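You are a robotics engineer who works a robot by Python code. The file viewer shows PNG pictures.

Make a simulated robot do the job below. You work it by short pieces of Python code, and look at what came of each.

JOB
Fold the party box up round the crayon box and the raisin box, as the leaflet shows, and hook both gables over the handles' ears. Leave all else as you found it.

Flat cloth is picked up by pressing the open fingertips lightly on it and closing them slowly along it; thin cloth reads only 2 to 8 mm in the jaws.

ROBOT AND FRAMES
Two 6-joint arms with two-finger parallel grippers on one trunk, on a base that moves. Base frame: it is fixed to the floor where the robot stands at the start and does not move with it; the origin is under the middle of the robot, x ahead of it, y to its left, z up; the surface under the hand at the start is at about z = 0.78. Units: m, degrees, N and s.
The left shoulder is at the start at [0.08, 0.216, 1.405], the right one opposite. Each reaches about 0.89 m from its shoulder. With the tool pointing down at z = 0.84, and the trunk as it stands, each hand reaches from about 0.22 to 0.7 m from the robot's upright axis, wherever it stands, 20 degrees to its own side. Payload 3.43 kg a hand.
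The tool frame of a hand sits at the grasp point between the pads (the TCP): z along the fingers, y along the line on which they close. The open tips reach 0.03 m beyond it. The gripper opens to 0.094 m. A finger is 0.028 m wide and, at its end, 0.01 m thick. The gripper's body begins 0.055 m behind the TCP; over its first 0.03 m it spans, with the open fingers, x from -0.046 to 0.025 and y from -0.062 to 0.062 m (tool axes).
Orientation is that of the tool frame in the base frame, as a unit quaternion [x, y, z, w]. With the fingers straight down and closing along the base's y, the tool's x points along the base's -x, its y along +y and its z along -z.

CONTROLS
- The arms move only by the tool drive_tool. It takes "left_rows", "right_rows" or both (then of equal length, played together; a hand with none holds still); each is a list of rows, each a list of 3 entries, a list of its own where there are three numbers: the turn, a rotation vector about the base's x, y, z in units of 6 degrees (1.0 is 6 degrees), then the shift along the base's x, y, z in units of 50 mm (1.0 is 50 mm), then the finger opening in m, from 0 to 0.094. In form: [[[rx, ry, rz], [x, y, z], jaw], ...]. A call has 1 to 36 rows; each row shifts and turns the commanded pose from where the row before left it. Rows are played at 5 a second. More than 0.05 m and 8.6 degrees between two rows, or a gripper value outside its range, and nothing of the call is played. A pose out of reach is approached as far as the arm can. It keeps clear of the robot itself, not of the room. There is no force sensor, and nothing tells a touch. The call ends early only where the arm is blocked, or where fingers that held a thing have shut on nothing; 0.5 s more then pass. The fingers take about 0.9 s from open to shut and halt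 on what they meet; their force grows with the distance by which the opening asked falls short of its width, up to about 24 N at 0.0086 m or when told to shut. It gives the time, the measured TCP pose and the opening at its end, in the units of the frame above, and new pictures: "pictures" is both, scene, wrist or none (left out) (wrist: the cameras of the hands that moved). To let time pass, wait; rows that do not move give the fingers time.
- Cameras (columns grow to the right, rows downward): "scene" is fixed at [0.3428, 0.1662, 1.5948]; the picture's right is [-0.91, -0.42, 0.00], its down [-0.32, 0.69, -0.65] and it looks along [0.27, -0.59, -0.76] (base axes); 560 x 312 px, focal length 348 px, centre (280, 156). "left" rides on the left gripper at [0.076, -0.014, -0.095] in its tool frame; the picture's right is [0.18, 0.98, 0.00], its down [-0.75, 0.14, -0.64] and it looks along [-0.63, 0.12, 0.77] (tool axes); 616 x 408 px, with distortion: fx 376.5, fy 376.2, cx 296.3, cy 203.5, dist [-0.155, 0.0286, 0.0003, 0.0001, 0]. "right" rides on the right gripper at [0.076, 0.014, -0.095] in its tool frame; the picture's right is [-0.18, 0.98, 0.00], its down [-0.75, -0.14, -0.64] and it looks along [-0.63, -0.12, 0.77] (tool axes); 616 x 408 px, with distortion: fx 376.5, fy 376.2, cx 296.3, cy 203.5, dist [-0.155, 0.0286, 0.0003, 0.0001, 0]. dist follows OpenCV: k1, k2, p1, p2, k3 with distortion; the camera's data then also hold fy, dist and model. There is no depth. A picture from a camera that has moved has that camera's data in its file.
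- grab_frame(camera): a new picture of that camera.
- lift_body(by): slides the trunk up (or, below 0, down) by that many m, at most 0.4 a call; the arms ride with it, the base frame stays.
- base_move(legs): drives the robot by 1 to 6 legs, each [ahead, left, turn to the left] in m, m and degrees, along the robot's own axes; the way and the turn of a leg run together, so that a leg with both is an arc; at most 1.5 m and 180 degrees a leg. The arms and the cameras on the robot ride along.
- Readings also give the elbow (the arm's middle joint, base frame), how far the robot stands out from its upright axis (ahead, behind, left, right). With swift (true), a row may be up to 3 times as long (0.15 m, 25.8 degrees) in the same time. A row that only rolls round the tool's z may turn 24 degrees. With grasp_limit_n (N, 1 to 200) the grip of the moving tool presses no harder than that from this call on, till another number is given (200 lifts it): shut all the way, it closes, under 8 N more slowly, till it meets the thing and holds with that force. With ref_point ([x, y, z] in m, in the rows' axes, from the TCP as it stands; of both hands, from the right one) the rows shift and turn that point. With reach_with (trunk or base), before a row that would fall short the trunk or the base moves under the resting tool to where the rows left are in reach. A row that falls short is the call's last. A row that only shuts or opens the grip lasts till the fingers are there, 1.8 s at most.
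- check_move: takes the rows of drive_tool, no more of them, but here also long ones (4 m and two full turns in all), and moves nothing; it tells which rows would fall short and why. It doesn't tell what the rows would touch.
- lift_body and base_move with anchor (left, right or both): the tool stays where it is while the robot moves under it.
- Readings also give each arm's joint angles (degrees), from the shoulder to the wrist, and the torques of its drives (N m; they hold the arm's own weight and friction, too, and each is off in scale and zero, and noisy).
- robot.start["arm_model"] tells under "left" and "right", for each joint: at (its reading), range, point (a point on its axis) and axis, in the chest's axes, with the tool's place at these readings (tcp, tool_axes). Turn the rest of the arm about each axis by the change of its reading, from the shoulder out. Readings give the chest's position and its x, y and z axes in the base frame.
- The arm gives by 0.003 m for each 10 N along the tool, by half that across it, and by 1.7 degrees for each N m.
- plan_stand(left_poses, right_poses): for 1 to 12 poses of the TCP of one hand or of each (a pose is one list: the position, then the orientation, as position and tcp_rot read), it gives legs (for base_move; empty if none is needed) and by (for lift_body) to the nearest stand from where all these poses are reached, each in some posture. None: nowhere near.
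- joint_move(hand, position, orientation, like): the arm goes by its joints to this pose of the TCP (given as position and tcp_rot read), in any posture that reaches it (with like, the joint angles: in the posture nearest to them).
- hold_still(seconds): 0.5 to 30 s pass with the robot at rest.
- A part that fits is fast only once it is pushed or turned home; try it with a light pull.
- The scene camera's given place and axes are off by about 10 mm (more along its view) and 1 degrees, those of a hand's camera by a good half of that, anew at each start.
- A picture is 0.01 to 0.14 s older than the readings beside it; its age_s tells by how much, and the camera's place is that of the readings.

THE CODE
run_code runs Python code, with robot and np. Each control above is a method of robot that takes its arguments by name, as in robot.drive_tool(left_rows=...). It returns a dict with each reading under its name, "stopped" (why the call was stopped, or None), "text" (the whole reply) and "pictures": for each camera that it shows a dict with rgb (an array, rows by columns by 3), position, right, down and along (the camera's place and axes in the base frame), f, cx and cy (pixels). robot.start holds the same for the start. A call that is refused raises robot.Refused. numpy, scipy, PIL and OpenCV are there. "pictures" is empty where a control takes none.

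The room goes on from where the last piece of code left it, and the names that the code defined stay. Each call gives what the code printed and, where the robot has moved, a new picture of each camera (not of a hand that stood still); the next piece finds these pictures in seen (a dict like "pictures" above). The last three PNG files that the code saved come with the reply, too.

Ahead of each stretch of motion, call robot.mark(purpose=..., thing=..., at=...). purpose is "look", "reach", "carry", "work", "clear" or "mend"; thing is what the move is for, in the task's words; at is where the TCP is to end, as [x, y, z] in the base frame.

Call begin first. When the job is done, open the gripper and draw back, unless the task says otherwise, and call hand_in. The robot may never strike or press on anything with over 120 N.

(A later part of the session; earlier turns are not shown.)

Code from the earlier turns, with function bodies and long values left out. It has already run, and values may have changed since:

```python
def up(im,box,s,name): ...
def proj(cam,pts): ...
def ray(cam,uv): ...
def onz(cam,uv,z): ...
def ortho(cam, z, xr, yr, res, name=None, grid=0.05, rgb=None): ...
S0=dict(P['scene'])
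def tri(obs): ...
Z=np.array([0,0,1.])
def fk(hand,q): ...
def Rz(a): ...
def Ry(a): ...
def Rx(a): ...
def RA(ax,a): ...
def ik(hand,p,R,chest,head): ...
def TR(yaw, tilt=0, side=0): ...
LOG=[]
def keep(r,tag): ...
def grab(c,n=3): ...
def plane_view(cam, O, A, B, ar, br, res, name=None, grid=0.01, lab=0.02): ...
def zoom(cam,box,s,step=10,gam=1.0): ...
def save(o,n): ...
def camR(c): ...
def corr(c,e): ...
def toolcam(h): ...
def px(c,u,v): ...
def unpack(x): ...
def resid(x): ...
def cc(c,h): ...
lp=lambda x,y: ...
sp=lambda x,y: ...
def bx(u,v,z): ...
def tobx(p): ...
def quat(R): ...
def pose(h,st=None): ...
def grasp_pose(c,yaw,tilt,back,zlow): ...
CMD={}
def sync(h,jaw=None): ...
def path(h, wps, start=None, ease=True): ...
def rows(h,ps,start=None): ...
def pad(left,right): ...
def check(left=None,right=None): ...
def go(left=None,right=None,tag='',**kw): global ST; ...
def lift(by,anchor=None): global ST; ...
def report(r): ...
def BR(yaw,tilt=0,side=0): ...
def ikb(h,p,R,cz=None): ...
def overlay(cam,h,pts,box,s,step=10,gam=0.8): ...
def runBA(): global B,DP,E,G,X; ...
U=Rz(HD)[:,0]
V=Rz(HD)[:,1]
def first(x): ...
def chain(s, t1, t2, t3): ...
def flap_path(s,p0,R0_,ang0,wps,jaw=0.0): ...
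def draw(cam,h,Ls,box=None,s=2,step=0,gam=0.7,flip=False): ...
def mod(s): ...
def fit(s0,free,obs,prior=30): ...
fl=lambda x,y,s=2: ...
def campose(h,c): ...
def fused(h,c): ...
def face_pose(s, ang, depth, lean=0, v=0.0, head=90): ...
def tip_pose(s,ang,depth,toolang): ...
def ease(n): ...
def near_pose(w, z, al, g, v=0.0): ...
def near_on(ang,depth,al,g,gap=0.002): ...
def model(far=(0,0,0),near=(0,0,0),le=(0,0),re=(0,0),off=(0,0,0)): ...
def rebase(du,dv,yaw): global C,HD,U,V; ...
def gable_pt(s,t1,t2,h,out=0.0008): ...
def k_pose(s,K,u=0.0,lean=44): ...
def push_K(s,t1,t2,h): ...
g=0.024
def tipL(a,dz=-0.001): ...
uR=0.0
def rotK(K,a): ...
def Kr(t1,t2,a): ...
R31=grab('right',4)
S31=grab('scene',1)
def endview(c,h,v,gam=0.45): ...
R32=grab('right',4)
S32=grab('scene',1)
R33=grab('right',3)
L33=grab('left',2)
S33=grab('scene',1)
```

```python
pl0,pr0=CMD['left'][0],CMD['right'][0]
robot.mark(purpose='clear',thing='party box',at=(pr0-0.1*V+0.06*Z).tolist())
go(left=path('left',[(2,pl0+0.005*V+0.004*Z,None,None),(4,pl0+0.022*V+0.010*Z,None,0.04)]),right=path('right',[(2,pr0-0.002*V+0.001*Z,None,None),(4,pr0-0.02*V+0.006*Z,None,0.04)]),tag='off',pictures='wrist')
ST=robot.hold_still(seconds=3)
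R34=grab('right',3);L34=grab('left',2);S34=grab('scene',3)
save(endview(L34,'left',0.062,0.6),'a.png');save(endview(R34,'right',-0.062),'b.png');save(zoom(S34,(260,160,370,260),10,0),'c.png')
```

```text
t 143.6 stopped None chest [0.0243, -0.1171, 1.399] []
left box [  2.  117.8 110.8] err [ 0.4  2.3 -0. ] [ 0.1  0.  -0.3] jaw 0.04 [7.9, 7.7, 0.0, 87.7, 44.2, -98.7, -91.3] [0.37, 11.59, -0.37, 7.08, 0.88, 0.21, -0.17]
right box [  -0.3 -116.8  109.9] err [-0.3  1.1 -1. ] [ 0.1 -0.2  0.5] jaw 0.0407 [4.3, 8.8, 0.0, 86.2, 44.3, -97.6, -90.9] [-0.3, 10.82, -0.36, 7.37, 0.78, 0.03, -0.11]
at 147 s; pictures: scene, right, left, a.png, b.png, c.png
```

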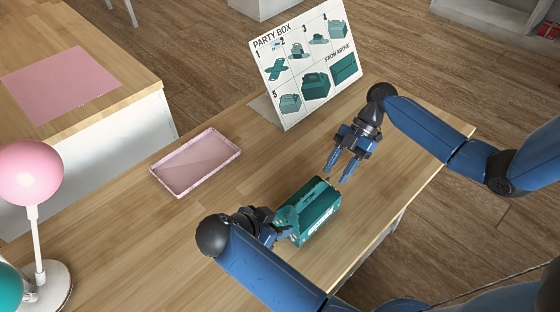

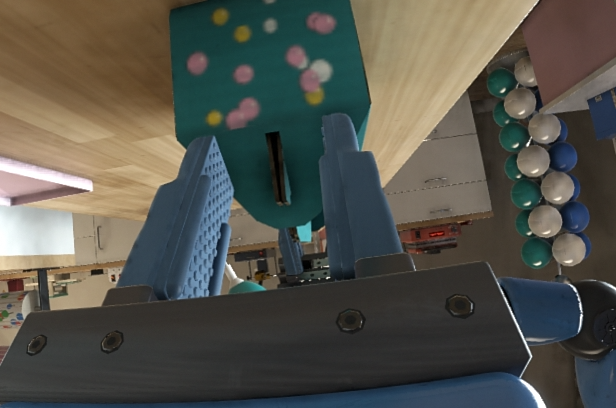

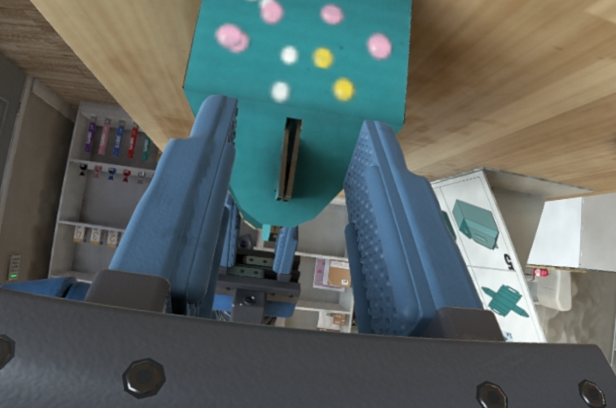

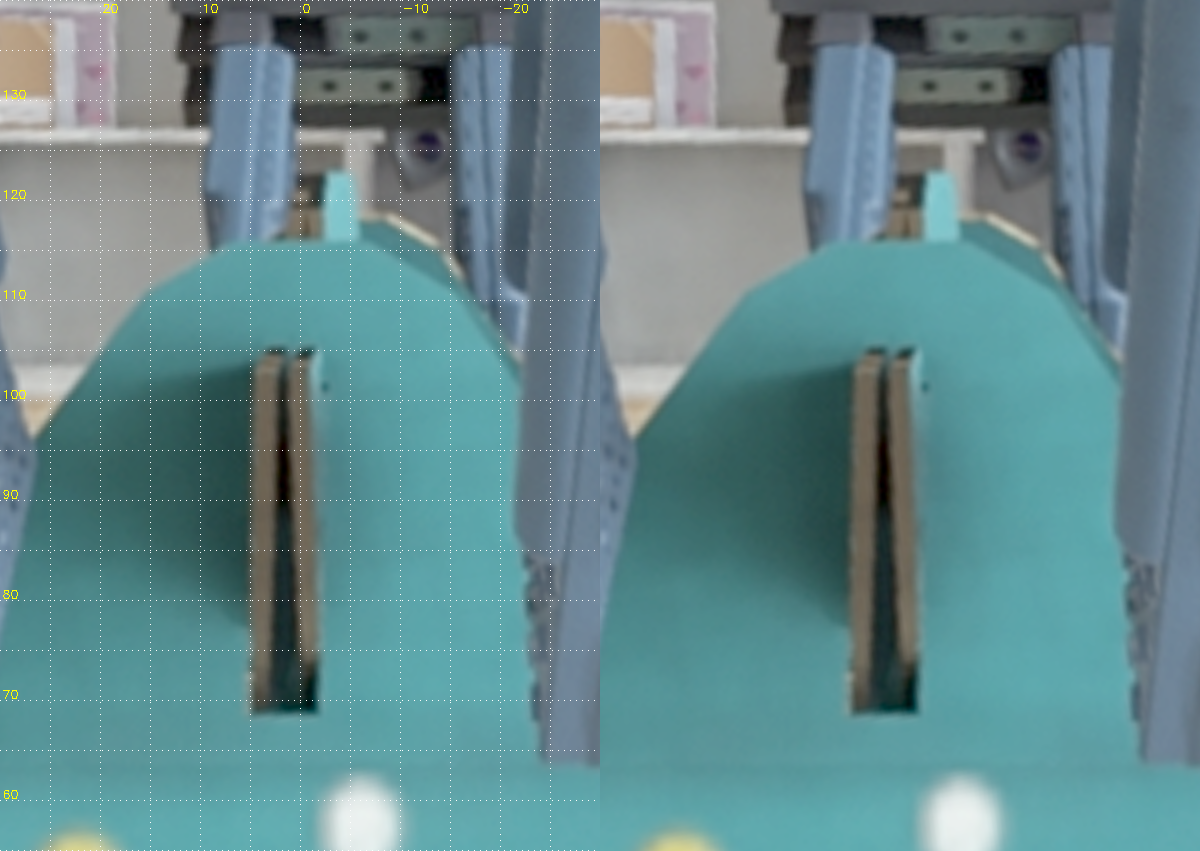

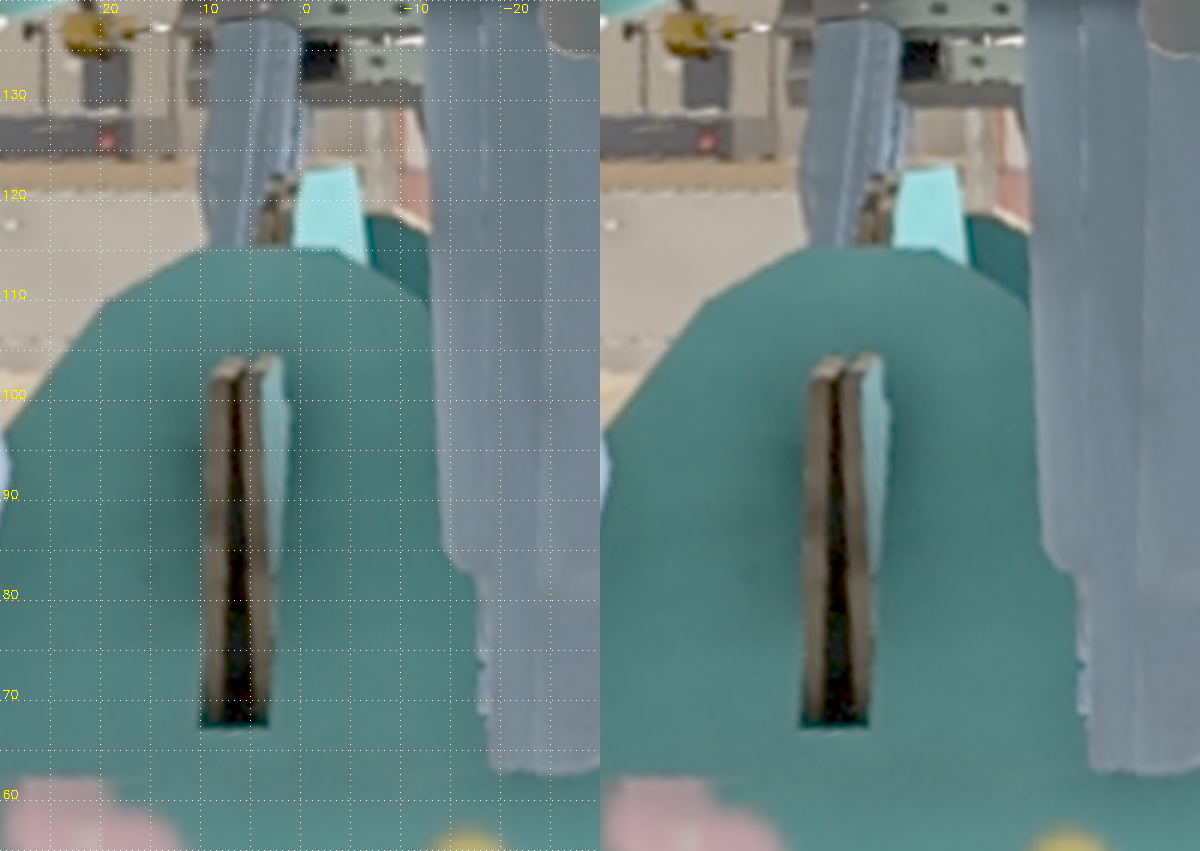

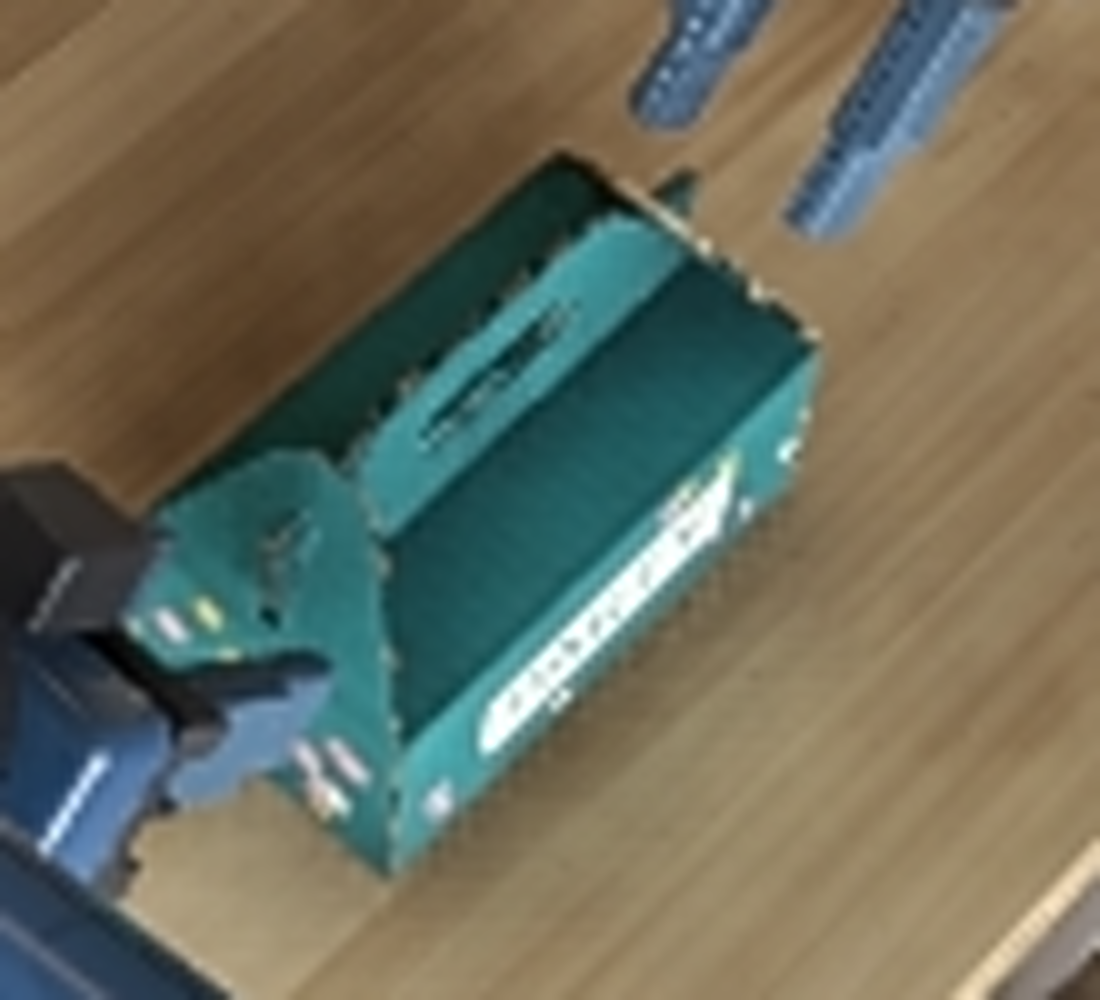

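```python
go(left=path('left',[(7,bx(-0.01,0.19,0.16),BR(-90,38),0.094)]),right=path('right',[(7,bx(-0.01,-0.19,0.16),BR(90,38),0.094)]),tag='away',pictures='wrist')
La=grab('left',2);Ra=grab('right',2)
ST=robot.hold_still(seconds=8)
Lb=grab('left',2);Rb_=grab('right',2);S35=grab('scene',3)
save(np.vstack([np.hstack([zoom(c,(200,0,400,170),3,0,0.7)[::-1,::-1] for c in pr_]) for pr_ in((La,Lb),(Ra,Rb_))]),'a.png')
save(np.vstack([zoom(S0,(0,0,560,312),2,0),zoom(S35,(0,0,560,312),2,0)]),'b.png')
lf=[r for t,r in LOG if t=='tip'][0]['pictures']['left']
save(zoom(lf,(370,120,570,350),5,0)[::-1,::-1],'c.png')
```

```text
t 148.6 stopped None chest [0.0242, -0.1171, 1.399] []
left box [-11.  190.7 158.7] err [-1.   0.7 -1.3] [-0.4  0.1  0.2] jaw 0.0942 [16.6, 8.3, 0.0, 98.1, 40.2, -112.1, -91.4] [-0.22, 11.51, -0.85, 6.78, 0.68, 0.2, -0.13]
right box [ -11.  -191.1  161.2] err [-1.  -1.1  1.2] [ 0.1 -0.   0.3] jaw 0.0937 [12.4, 9.3, 0.0, 97.0, 40.0, -111.3, -90.4] [-0.4, 10.67, 0.08, 7.0, 0.68, 0.05, -0.12]
at 157 s; pictures: scene, right, left, a.png, b.png, c.png
```

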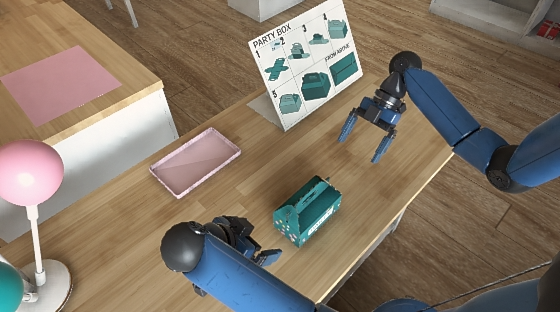

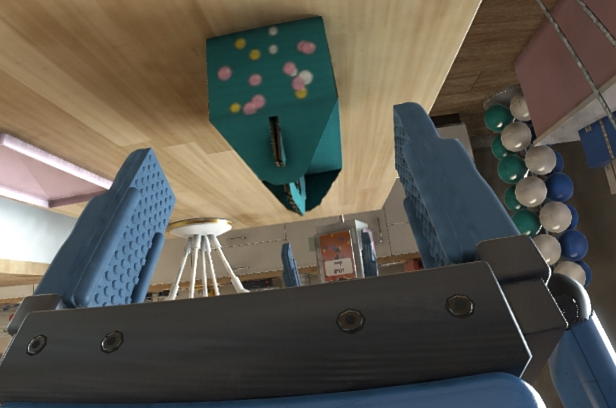

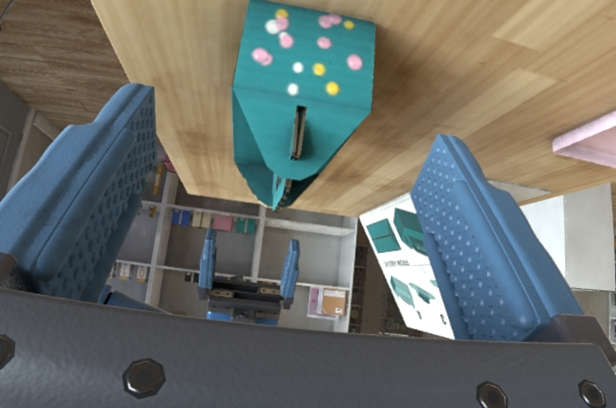

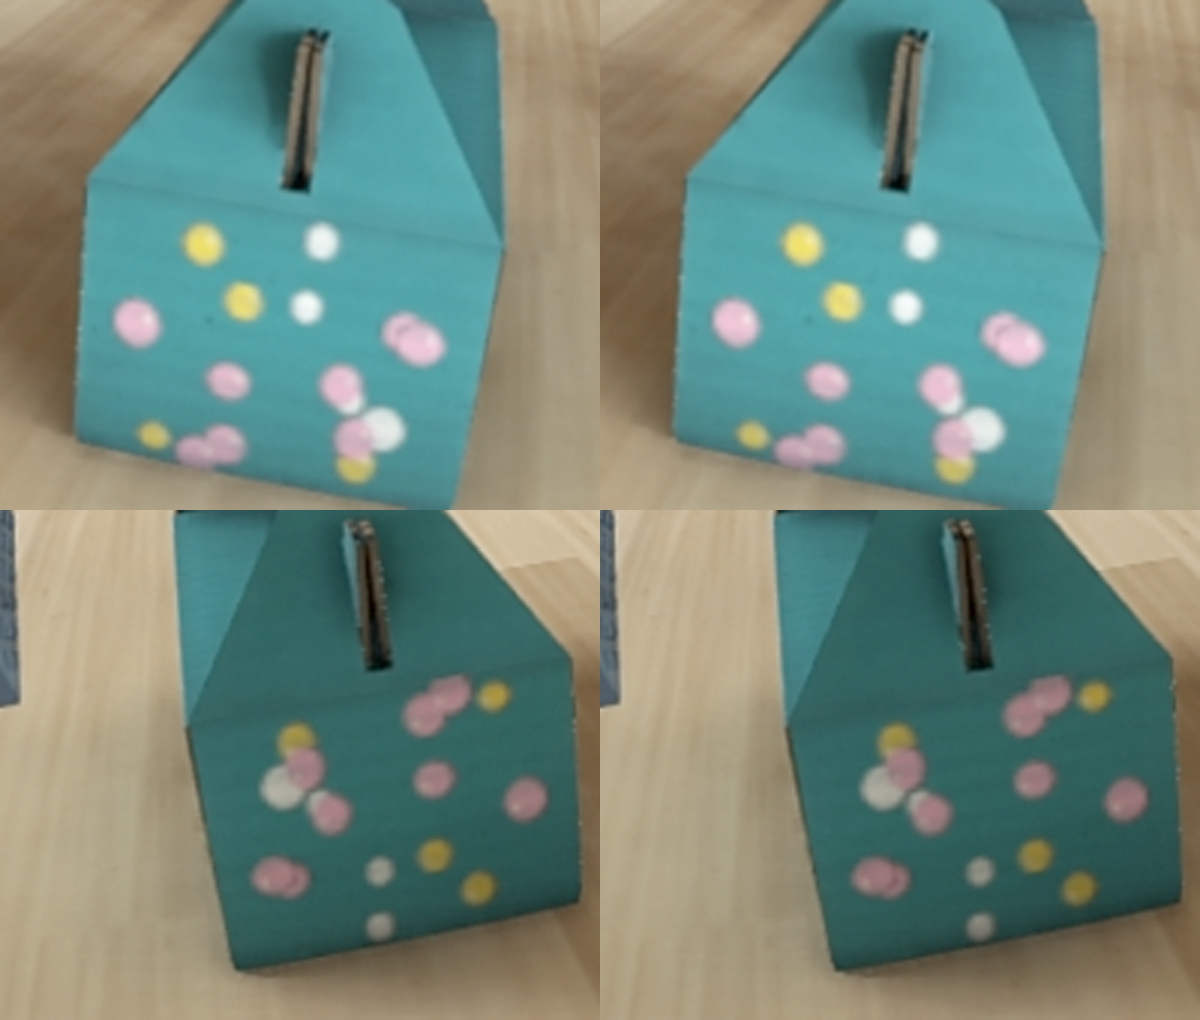

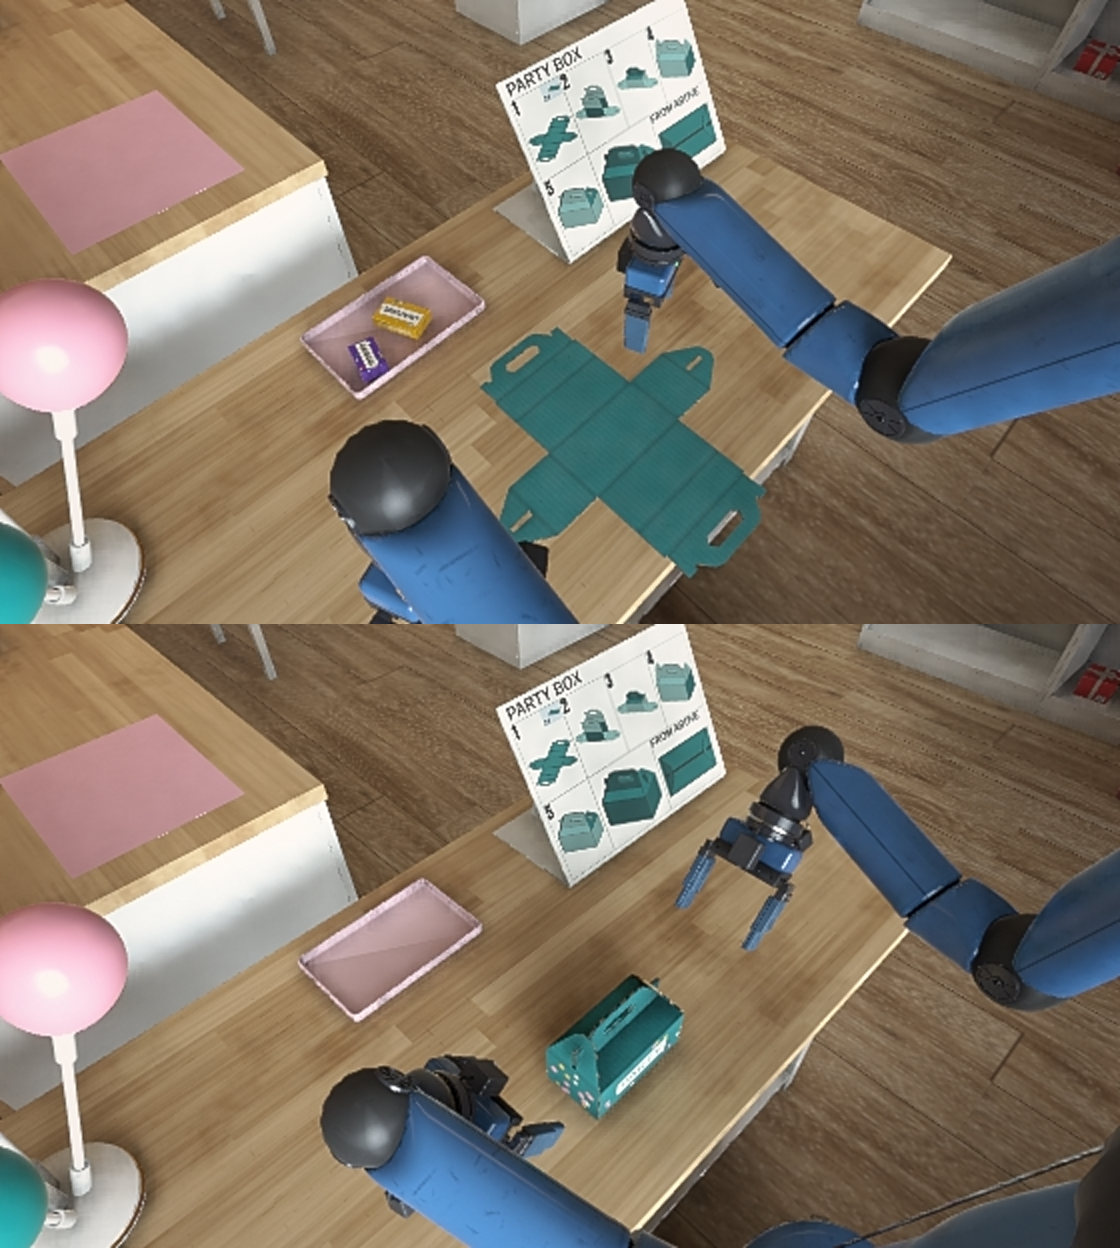

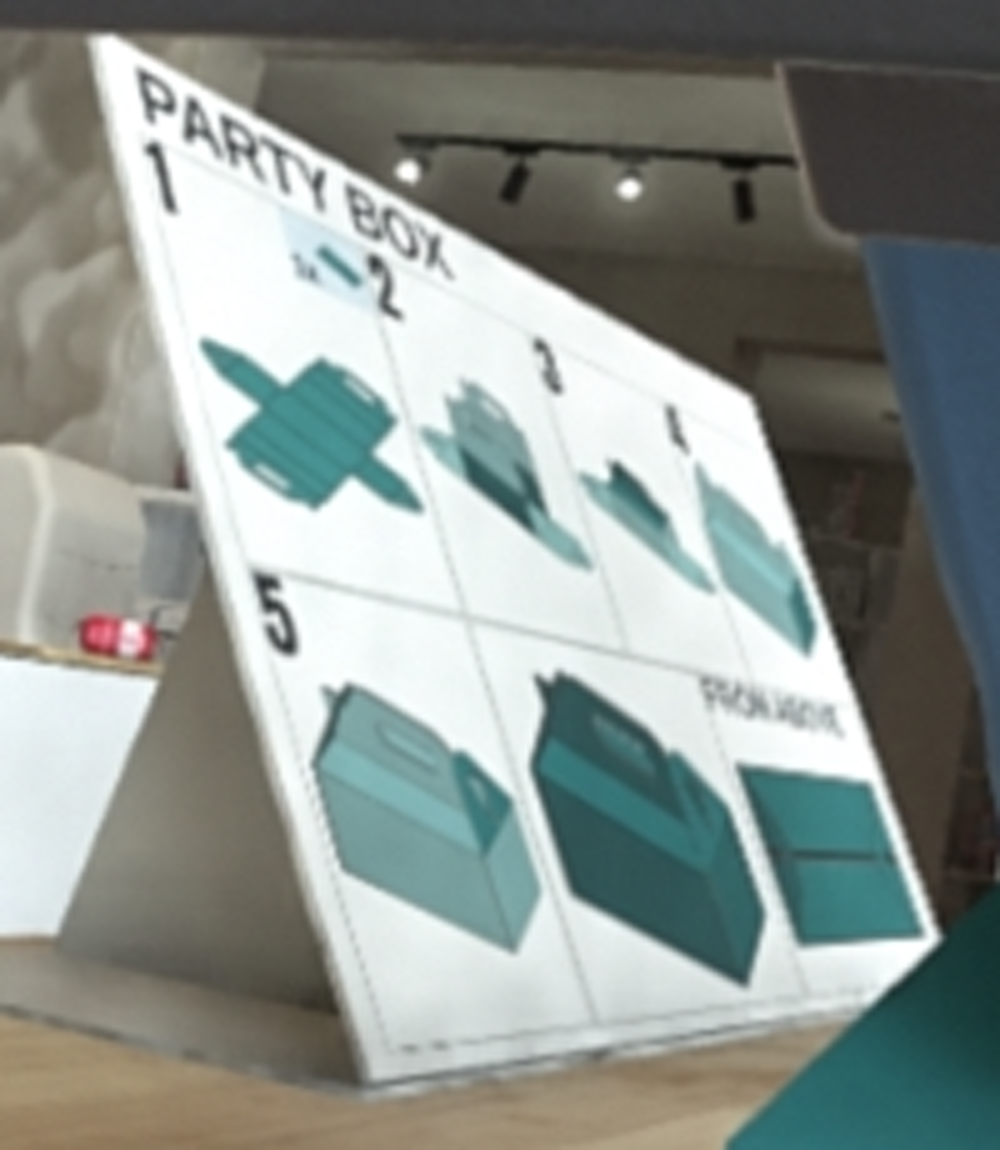

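Request:
hand_in()

```text
Handed in.
```

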